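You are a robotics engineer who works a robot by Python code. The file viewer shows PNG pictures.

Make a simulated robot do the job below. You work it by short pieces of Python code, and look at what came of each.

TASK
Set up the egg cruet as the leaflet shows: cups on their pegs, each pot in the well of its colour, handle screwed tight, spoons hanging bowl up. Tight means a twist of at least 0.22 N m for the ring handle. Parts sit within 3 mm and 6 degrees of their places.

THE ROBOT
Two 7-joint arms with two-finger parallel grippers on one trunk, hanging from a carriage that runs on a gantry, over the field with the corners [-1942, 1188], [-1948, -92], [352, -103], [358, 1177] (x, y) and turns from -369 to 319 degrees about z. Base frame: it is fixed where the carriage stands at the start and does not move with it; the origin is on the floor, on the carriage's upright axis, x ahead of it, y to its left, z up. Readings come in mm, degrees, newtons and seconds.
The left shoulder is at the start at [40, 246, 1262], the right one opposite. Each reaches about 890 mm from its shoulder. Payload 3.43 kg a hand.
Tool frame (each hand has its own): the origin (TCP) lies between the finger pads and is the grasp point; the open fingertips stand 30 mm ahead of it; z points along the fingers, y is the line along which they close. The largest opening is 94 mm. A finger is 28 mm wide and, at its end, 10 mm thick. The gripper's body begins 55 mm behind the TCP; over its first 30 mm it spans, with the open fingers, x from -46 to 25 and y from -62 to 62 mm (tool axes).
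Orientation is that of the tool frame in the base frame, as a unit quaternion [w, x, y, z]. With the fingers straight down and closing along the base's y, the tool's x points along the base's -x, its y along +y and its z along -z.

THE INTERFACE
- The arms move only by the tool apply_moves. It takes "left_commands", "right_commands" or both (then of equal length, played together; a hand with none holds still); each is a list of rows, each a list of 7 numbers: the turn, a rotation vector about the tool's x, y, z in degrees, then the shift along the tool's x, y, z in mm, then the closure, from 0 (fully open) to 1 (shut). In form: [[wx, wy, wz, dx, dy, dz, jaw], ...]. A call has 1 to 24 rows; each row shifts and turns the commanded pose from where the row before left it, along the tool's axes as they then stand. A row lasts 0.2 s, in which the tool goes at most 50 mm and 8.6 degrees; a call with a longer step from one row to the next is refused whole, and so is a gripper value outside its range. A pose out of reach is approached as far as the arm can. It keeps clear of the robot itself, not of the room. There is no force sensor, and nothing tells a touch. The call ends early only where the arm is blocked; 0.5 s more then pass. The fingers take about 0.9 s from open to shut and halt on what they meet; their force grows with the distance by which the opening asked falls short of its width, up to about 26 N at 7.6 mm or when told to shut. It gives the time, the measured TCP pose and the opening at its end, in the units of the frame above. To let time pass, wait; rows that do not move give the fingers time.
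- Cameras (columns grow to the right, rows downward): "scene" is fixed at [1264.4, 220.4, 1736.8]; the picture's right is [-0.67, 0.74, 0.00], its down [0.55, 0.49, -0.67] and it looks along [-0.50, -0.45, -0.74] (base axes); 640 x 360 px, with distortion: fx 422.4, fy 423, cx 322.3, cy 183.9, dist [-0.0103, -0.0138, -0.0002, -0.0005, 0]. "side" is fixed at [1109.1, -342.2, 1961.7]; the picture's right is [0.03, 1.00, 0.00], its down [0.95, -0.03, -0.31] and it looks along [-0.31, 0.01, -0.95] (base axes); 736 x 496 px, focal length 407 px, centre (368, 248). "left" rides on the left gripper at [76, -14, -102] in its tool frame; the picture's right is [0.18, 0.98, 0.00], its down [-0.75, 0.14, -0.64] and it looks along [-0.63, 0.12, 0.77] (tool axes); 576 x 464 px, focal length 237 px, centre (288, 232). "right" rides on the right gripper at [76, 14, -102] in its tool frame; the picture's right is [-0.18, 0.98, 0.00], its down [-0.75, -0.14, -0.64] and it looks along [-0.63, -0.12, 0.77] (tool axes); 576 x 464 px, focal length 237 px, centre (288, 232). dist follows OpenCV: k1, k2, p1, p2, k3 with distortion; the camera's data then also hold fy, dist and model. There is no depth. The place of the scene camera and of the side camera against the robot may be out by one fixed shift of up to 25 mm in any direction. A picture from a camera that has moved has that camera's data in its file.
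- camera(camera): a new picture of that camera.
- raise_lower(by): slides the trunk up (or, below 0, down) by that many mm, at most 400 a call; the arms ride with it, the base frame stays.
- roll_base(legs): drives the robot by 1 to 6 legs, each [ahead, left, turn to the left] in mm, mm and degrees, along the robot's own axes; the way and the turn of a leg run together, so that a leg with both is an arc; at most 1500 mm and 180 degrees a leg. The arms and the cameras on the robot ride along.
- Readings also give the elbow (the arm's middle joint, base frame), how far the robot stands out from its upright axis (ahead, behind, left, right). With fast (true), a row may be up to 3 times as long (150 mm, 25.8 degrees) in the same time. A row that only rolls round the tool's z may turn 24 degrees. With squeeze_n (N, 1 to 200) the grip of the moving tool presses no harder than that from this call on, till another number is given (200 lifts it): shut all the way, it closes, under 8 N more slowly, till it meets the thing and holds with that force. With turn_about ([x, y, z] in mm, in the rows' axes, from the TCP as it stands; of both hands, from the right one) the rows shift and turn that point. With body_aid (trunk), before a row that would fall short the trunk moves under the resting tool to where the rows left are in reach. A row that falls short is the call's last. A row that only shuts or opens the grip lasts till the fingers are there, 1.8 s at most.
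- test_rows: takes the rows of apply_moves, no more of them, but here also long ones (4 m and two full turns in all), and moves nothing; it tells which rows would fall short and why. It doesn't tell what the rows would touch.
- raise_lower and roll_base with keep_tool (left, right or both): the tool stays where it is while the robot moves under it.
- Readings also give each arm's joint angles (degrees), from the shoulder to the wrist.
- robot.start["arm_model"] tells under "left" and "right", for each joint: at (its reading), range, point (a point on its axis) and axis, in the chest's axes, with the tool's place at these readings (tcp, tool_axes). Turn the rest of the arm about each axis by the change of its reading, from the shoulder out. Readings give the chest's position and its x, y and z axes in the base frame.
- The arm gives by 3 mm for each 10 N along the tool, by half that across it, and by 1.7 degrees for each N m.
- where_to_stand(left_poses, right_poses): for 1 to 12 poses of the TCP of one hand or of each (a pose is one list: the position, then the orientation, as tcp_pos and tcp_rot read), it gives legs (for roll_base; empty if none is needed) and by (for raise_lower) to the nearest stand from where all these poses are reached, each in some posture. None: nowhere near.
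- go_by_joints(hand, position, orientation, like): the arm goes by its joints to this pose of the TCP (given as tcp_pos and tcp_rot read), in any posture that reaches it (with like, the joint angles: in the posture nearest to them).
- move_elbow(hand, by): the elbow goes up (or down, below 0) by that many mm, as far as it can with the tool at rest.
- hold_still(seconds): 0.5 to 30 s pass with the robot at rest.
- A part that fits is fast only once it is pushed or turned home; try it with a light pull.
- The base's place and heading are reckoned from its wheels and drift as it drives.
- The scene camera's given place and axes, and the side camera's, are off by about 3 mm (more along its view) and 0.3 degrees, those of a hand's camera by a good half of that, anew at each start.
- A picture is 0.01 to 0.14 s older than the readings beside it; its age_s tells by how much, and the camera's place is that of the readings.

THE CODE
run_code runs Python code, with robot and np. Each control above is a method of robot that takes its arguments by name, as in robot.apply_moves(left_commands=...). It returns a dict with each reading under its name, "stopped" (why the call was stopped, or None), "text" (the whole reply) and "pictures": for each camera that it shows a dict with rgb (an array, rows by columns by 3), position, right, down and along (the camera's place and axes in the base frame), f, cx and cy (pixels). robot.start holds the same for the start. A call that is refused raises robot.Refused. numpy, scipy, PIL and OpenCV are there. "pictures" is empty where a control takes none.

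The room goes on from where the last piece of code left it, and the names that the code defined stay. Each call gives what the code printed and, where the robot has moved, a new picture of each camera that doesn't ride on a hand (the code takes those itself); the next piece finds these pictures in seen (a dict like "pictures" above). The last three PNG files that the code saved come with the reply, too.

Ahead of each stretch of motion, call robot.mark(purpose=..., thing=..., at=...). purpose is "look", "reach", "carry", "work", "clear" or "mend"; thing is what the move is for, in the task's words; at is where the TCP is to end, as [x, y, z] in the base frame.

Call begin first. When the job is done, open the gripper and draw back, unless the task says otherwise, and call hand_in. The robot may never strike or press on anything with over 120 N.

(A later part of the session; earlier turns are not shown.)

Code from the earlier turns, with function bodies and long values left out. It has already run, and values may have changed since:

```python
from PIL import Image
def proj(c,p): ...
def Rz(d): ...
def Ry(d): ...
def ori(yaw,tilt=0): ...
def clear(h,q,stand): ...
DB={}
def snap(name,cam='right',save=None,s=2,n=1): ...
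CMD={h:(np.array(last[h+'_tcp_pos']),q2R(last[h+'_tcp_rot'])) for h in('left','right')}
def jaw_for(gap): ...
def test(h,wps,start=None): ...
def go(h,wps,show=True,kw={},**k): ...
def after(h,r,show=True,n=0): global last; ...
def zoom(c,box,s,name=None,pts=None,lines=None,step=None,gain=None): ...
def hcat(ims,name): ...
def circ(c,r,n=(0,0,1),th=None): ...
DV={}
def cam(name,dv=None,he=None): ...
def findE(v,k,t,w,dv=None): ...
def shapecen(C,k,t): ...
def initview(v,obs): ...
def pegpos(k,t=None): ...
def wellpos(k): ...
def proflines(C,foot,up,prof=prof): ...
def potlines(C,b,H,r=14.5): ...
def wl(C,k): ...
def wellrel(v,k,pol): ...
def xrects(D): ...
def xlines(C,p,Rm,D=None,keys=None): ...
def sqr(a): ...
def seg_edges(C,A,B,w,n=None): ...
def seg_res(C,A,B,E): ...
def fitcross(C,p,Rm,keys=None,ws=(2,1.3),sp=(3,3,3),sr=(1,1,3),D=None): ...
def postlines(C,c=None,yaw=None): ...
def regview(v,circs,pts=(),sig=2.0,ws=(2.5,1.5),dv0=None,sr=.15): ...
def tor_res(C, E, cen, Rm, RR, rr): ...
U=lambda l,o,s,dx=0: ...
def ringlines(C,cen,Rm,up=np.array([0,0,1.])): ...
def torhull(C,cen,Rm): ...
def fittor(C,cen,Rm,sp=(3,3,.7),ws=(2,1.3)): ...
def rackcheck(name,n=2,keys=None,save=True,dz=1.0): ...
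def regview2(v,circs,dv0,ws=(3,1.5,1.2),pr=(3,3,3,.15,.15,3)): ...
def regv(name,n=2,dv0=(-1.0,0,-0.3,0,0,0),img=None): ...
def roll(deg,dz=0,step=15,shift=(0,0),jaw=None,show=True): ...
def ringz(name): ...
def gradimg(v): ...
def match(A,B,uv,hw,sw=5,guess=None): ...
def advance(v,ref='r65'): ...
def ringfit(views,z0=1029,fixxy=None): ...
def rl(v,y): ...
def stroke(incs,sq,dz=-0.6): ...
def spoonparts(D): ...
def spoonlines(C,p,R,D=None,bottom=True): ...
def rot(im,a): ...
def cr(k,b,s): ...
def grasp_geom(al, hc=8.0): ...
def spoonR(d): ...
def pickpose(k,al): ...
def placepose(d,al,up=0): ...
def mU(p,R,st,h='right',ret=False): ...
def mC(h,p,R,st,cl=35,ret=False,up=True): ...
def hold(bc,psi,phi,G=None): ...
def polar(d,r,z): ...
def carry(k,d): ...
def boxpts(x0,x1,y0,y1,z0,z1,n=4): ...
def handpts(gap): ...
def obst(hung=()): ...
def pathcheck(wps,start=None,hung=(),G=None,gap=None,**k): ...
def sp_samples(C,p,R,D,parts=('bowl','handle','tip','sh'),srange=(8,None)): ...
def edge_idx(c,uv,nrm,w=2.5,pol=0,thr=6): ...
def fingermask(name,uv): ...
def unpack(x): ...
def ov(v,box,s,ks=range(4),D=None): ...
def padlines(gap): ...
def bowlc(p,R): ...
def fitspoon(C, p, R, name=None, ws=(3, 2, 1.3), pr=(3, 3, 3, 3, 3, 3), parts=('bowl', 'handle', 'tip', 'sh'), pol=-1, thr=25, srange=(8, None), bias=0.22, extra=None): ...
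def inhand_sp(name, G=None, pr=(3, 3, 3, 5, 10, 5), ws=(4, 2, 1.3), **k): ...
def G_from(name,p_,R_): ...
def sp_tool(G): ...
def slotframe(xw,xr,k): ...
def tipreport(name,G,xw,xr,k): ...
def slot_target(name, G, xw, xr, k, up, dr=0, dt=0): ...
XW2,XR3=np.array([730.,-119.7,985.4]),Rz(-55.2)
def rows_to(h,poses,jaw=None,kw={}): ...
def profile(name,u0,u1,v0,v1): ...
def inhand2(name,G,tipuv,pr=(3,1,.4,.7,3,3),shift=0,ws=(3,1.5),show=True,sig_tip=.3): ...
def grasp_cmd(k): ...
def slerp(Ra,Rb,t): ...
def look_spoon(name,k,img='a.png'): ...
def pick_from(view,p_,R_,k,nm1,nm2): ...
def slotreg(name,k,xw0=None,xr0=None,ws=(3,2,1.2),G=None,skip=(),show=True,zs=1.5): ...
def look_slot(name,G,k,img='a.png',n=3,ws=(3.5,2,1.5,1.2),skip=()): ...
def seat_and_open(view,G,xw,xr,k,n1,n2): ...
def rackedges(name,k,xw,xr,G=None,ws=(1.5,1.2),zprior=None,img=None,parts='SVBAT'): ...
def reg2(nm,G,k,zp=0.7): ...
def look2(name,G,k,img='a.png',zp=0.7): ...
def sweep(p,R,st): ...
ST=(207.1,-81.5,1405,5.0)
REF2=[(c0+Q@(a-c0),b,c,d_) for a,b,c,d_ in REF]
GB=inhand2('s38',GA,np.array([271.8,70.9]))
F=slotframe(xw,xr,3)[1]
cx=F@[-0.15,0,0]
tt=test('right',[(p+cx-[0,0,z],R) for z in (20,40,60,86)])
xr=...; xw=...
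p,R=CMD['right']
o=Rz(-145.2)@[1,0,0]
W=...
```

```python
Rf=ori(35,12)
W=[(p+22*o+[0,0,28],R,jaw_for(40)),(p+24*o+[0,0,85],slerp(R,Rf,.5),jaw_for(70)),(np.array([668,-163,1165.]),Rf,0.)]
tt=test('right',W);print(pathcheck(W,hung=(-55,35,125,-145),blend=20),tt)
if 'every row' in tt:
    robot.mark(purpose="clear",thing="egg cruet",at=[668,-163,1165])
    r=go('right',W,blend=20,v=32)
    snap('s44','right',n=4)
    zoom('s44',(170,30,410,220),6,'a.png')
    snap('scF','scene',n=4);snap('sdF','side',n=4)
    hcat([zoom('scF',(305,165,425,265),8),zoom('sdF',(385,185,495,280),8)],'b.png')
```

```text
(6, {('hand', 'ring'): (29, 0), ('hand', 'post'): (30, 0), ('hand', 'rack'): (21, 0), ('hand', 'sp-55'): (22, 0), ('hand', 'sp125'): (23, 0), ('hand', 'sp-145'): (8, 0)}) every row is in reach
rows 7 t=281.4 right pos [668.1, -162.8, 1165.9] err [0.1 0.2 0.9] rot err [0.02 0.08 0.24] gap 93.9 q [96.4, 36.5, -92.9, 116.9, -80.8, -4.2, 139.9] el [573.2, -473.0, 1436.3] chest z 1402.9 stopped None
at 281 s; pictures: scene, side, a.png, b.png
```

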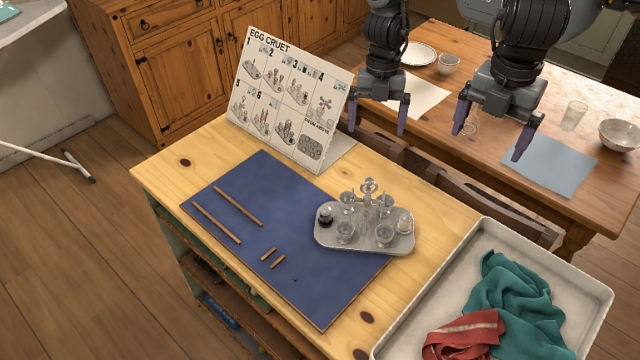

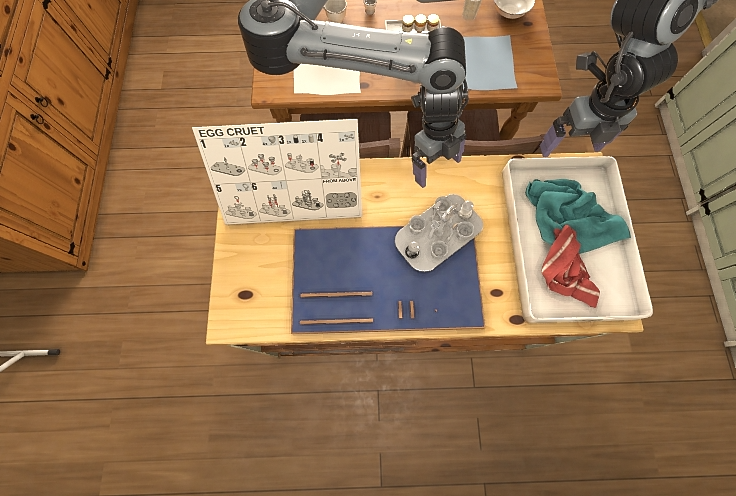

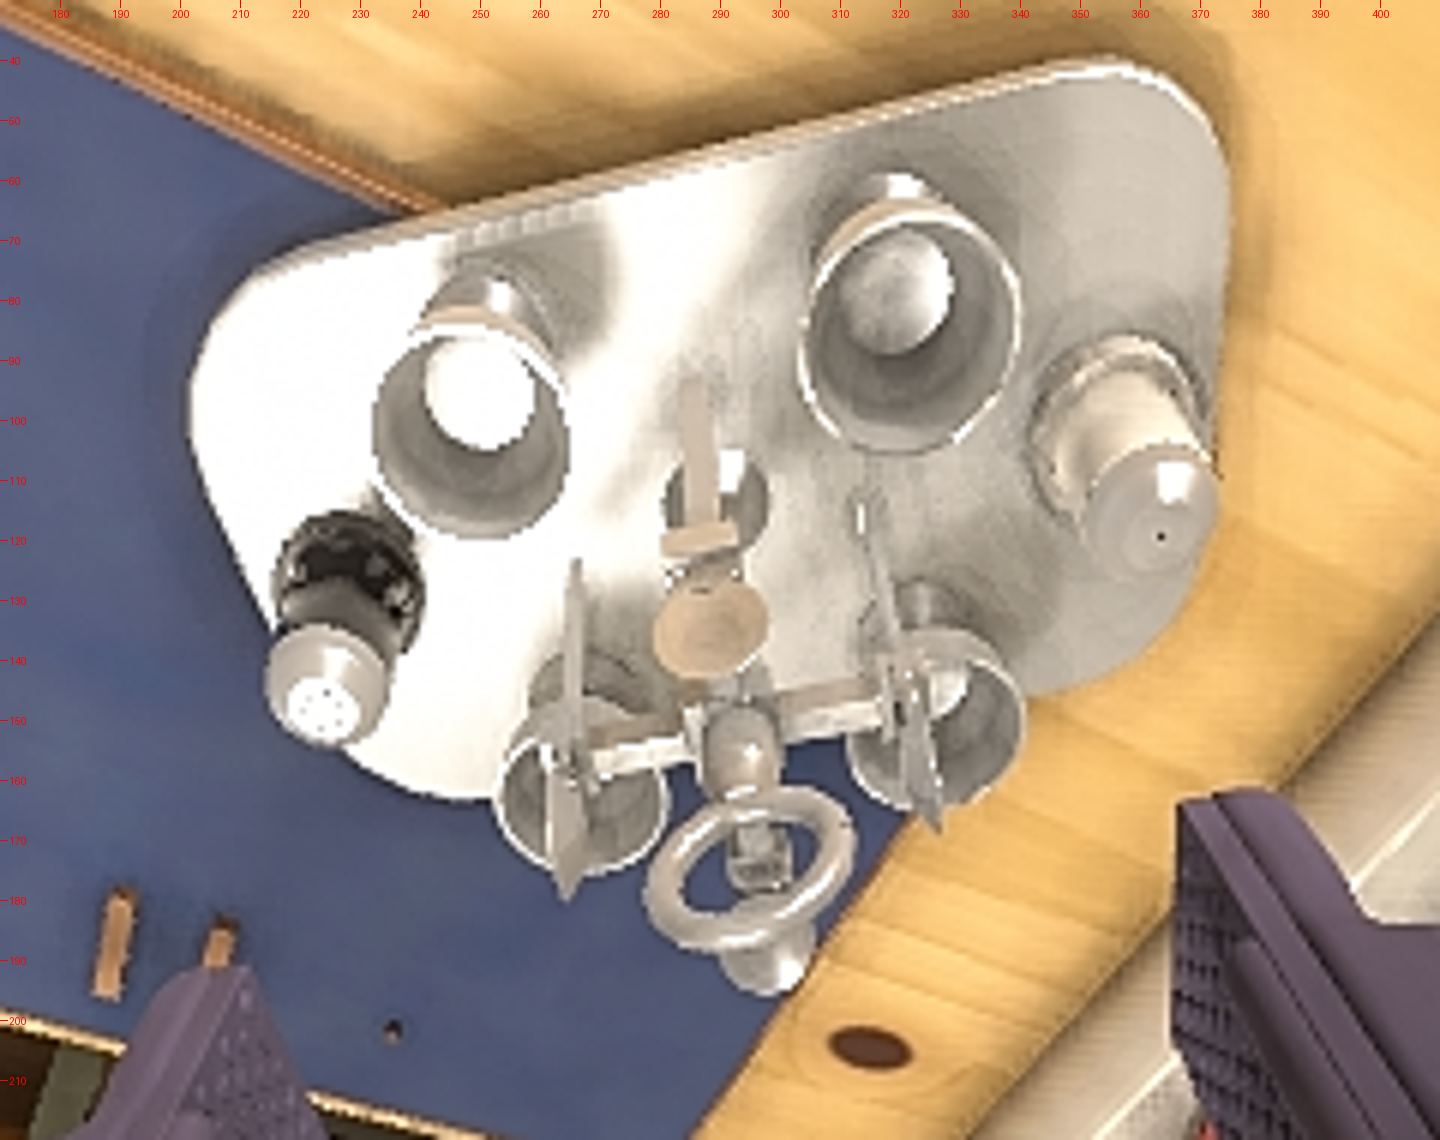

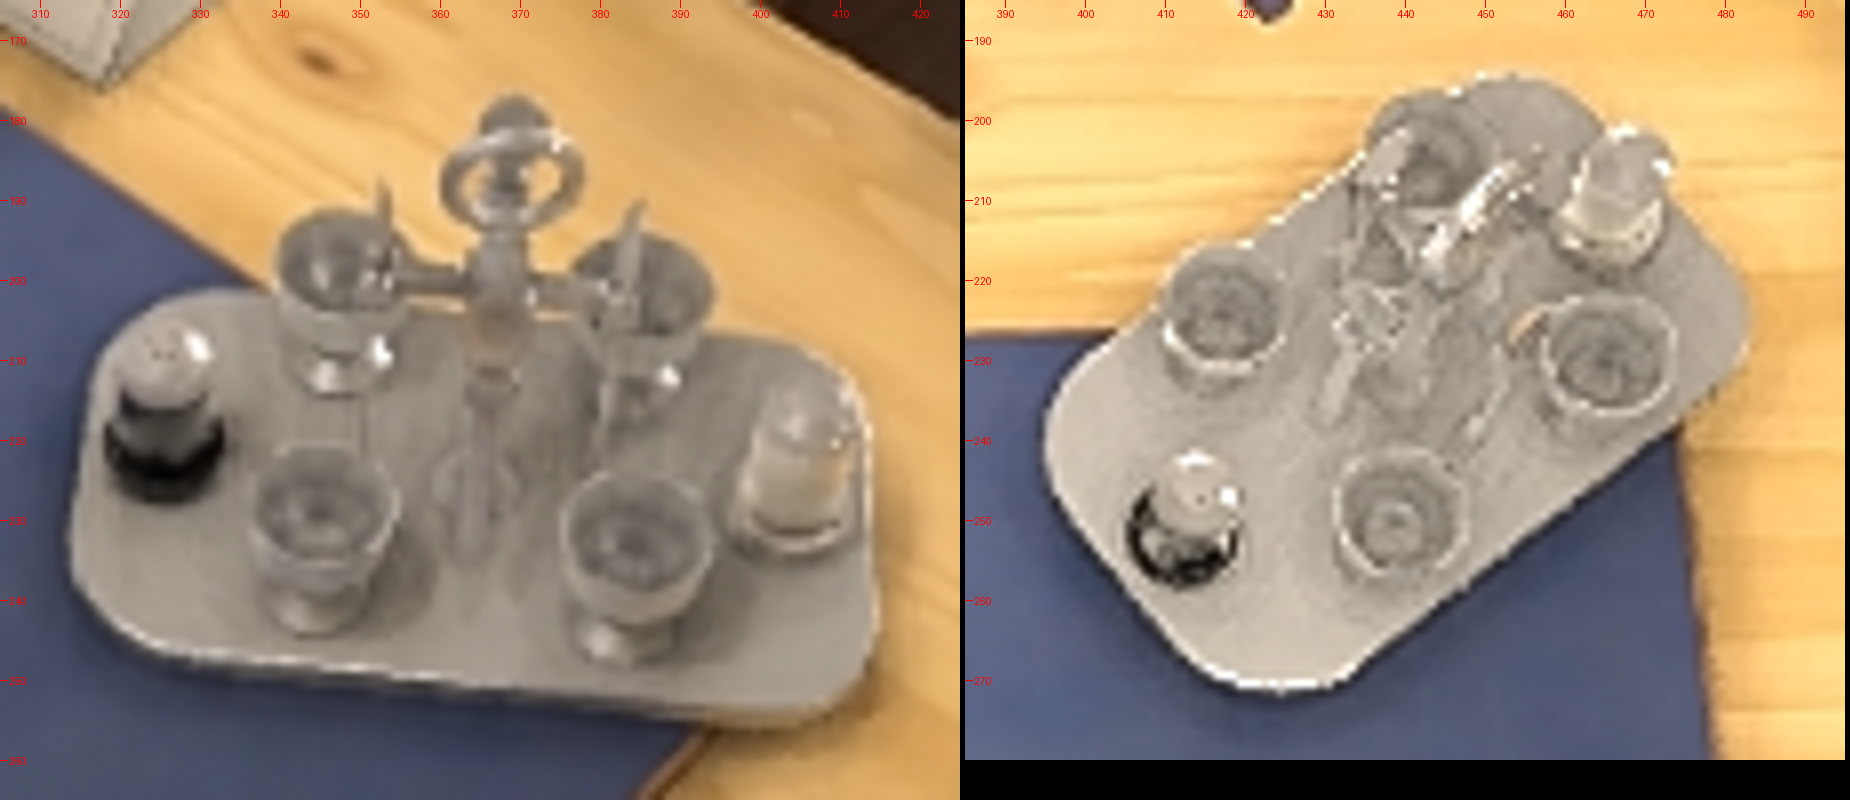

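```python
nm='s44';DB[nm]['contact']=True;DB[nm].pop('T',None)
ok=[rf for rf in REF2 if rf[1]>20]
print(regview2(nm,ok,np.zeros(6),ws=(3,2,1.2),pr=(4,4,1.5,.15,.15,.6)),DV[nm])
C=cam(nm);L=[proj(C,circ(a,b)) for a,b,_,_ in ok]
for k in range(4):
    c,F=slotframe(XW2,XR3,k);L+=spoonlines(C,c+1.3*F[:,0],F@Ry(90),bottom=False)
t=np.linspace(0,2*np.pi,60);u=Rz(131)@[1,0,0]
L.append(proj(C,np.array([730.2,-119.5,1026.1])+17.9*(np.outer(np.cos(t),u)+np.outer(np.sin(t),[0,0,1]))))
zoom(nm,(220,55,350,205),8,'a.png',lines=L)
hcat([Image.fromarray(DB[k]['rgb']) for k in('sd0','sdF')],'b.png')
```

```text
[0.14, 0.17, 0.23, 0.29] [-1.15  0.52  1.03  0.   -0.3   0.11]
at 281 s; pictures: a.png, b.png
```

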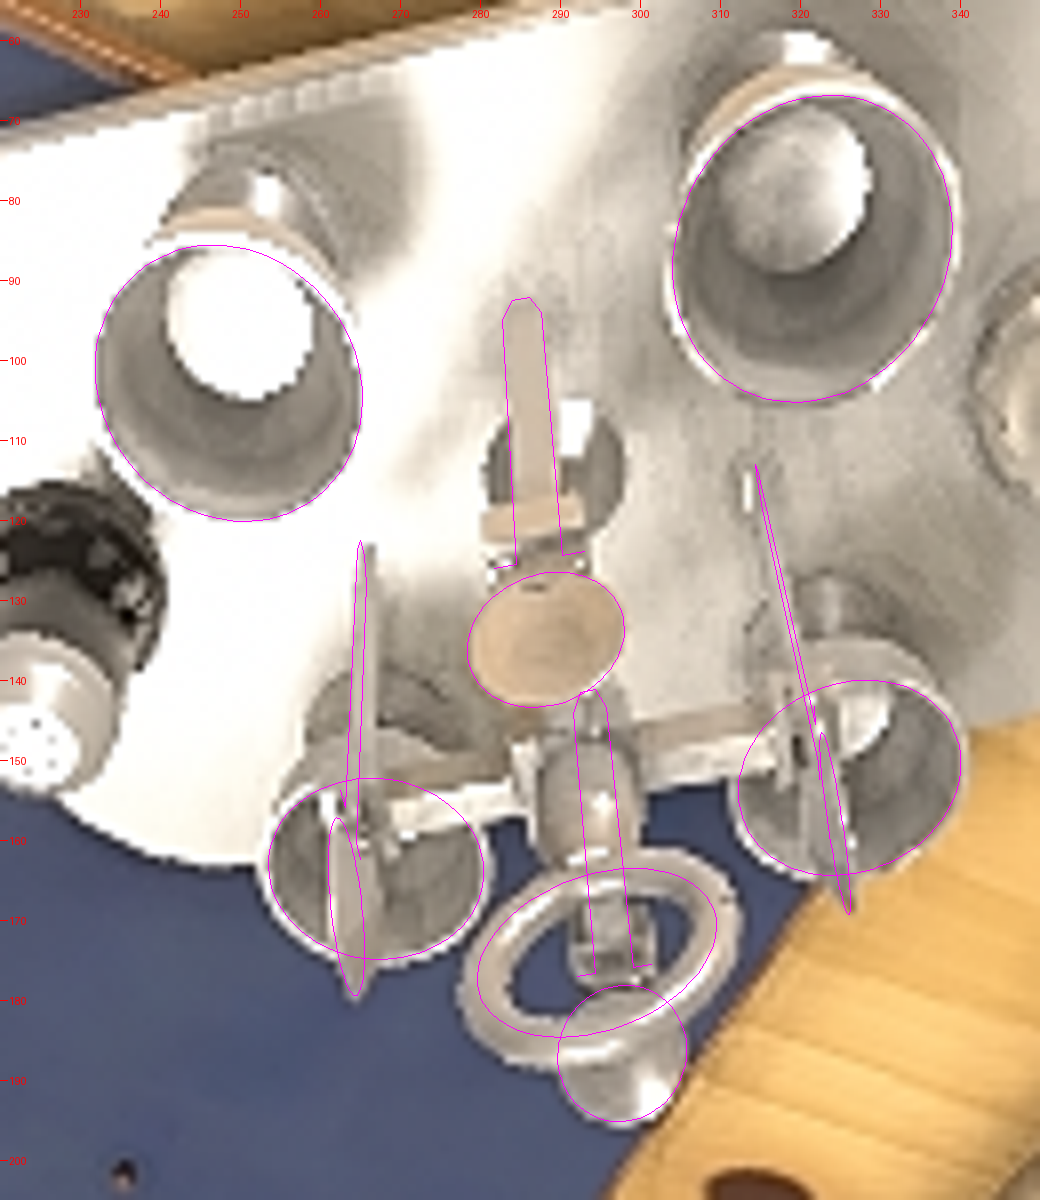

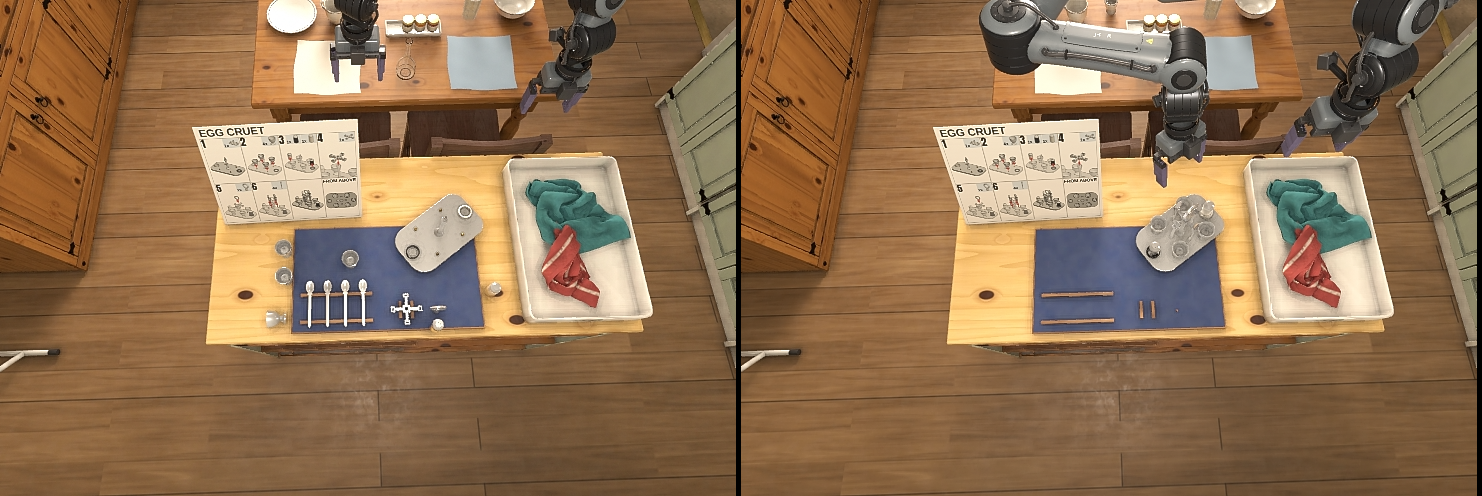

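Request:
hand_in()

```text
Handed in.
```

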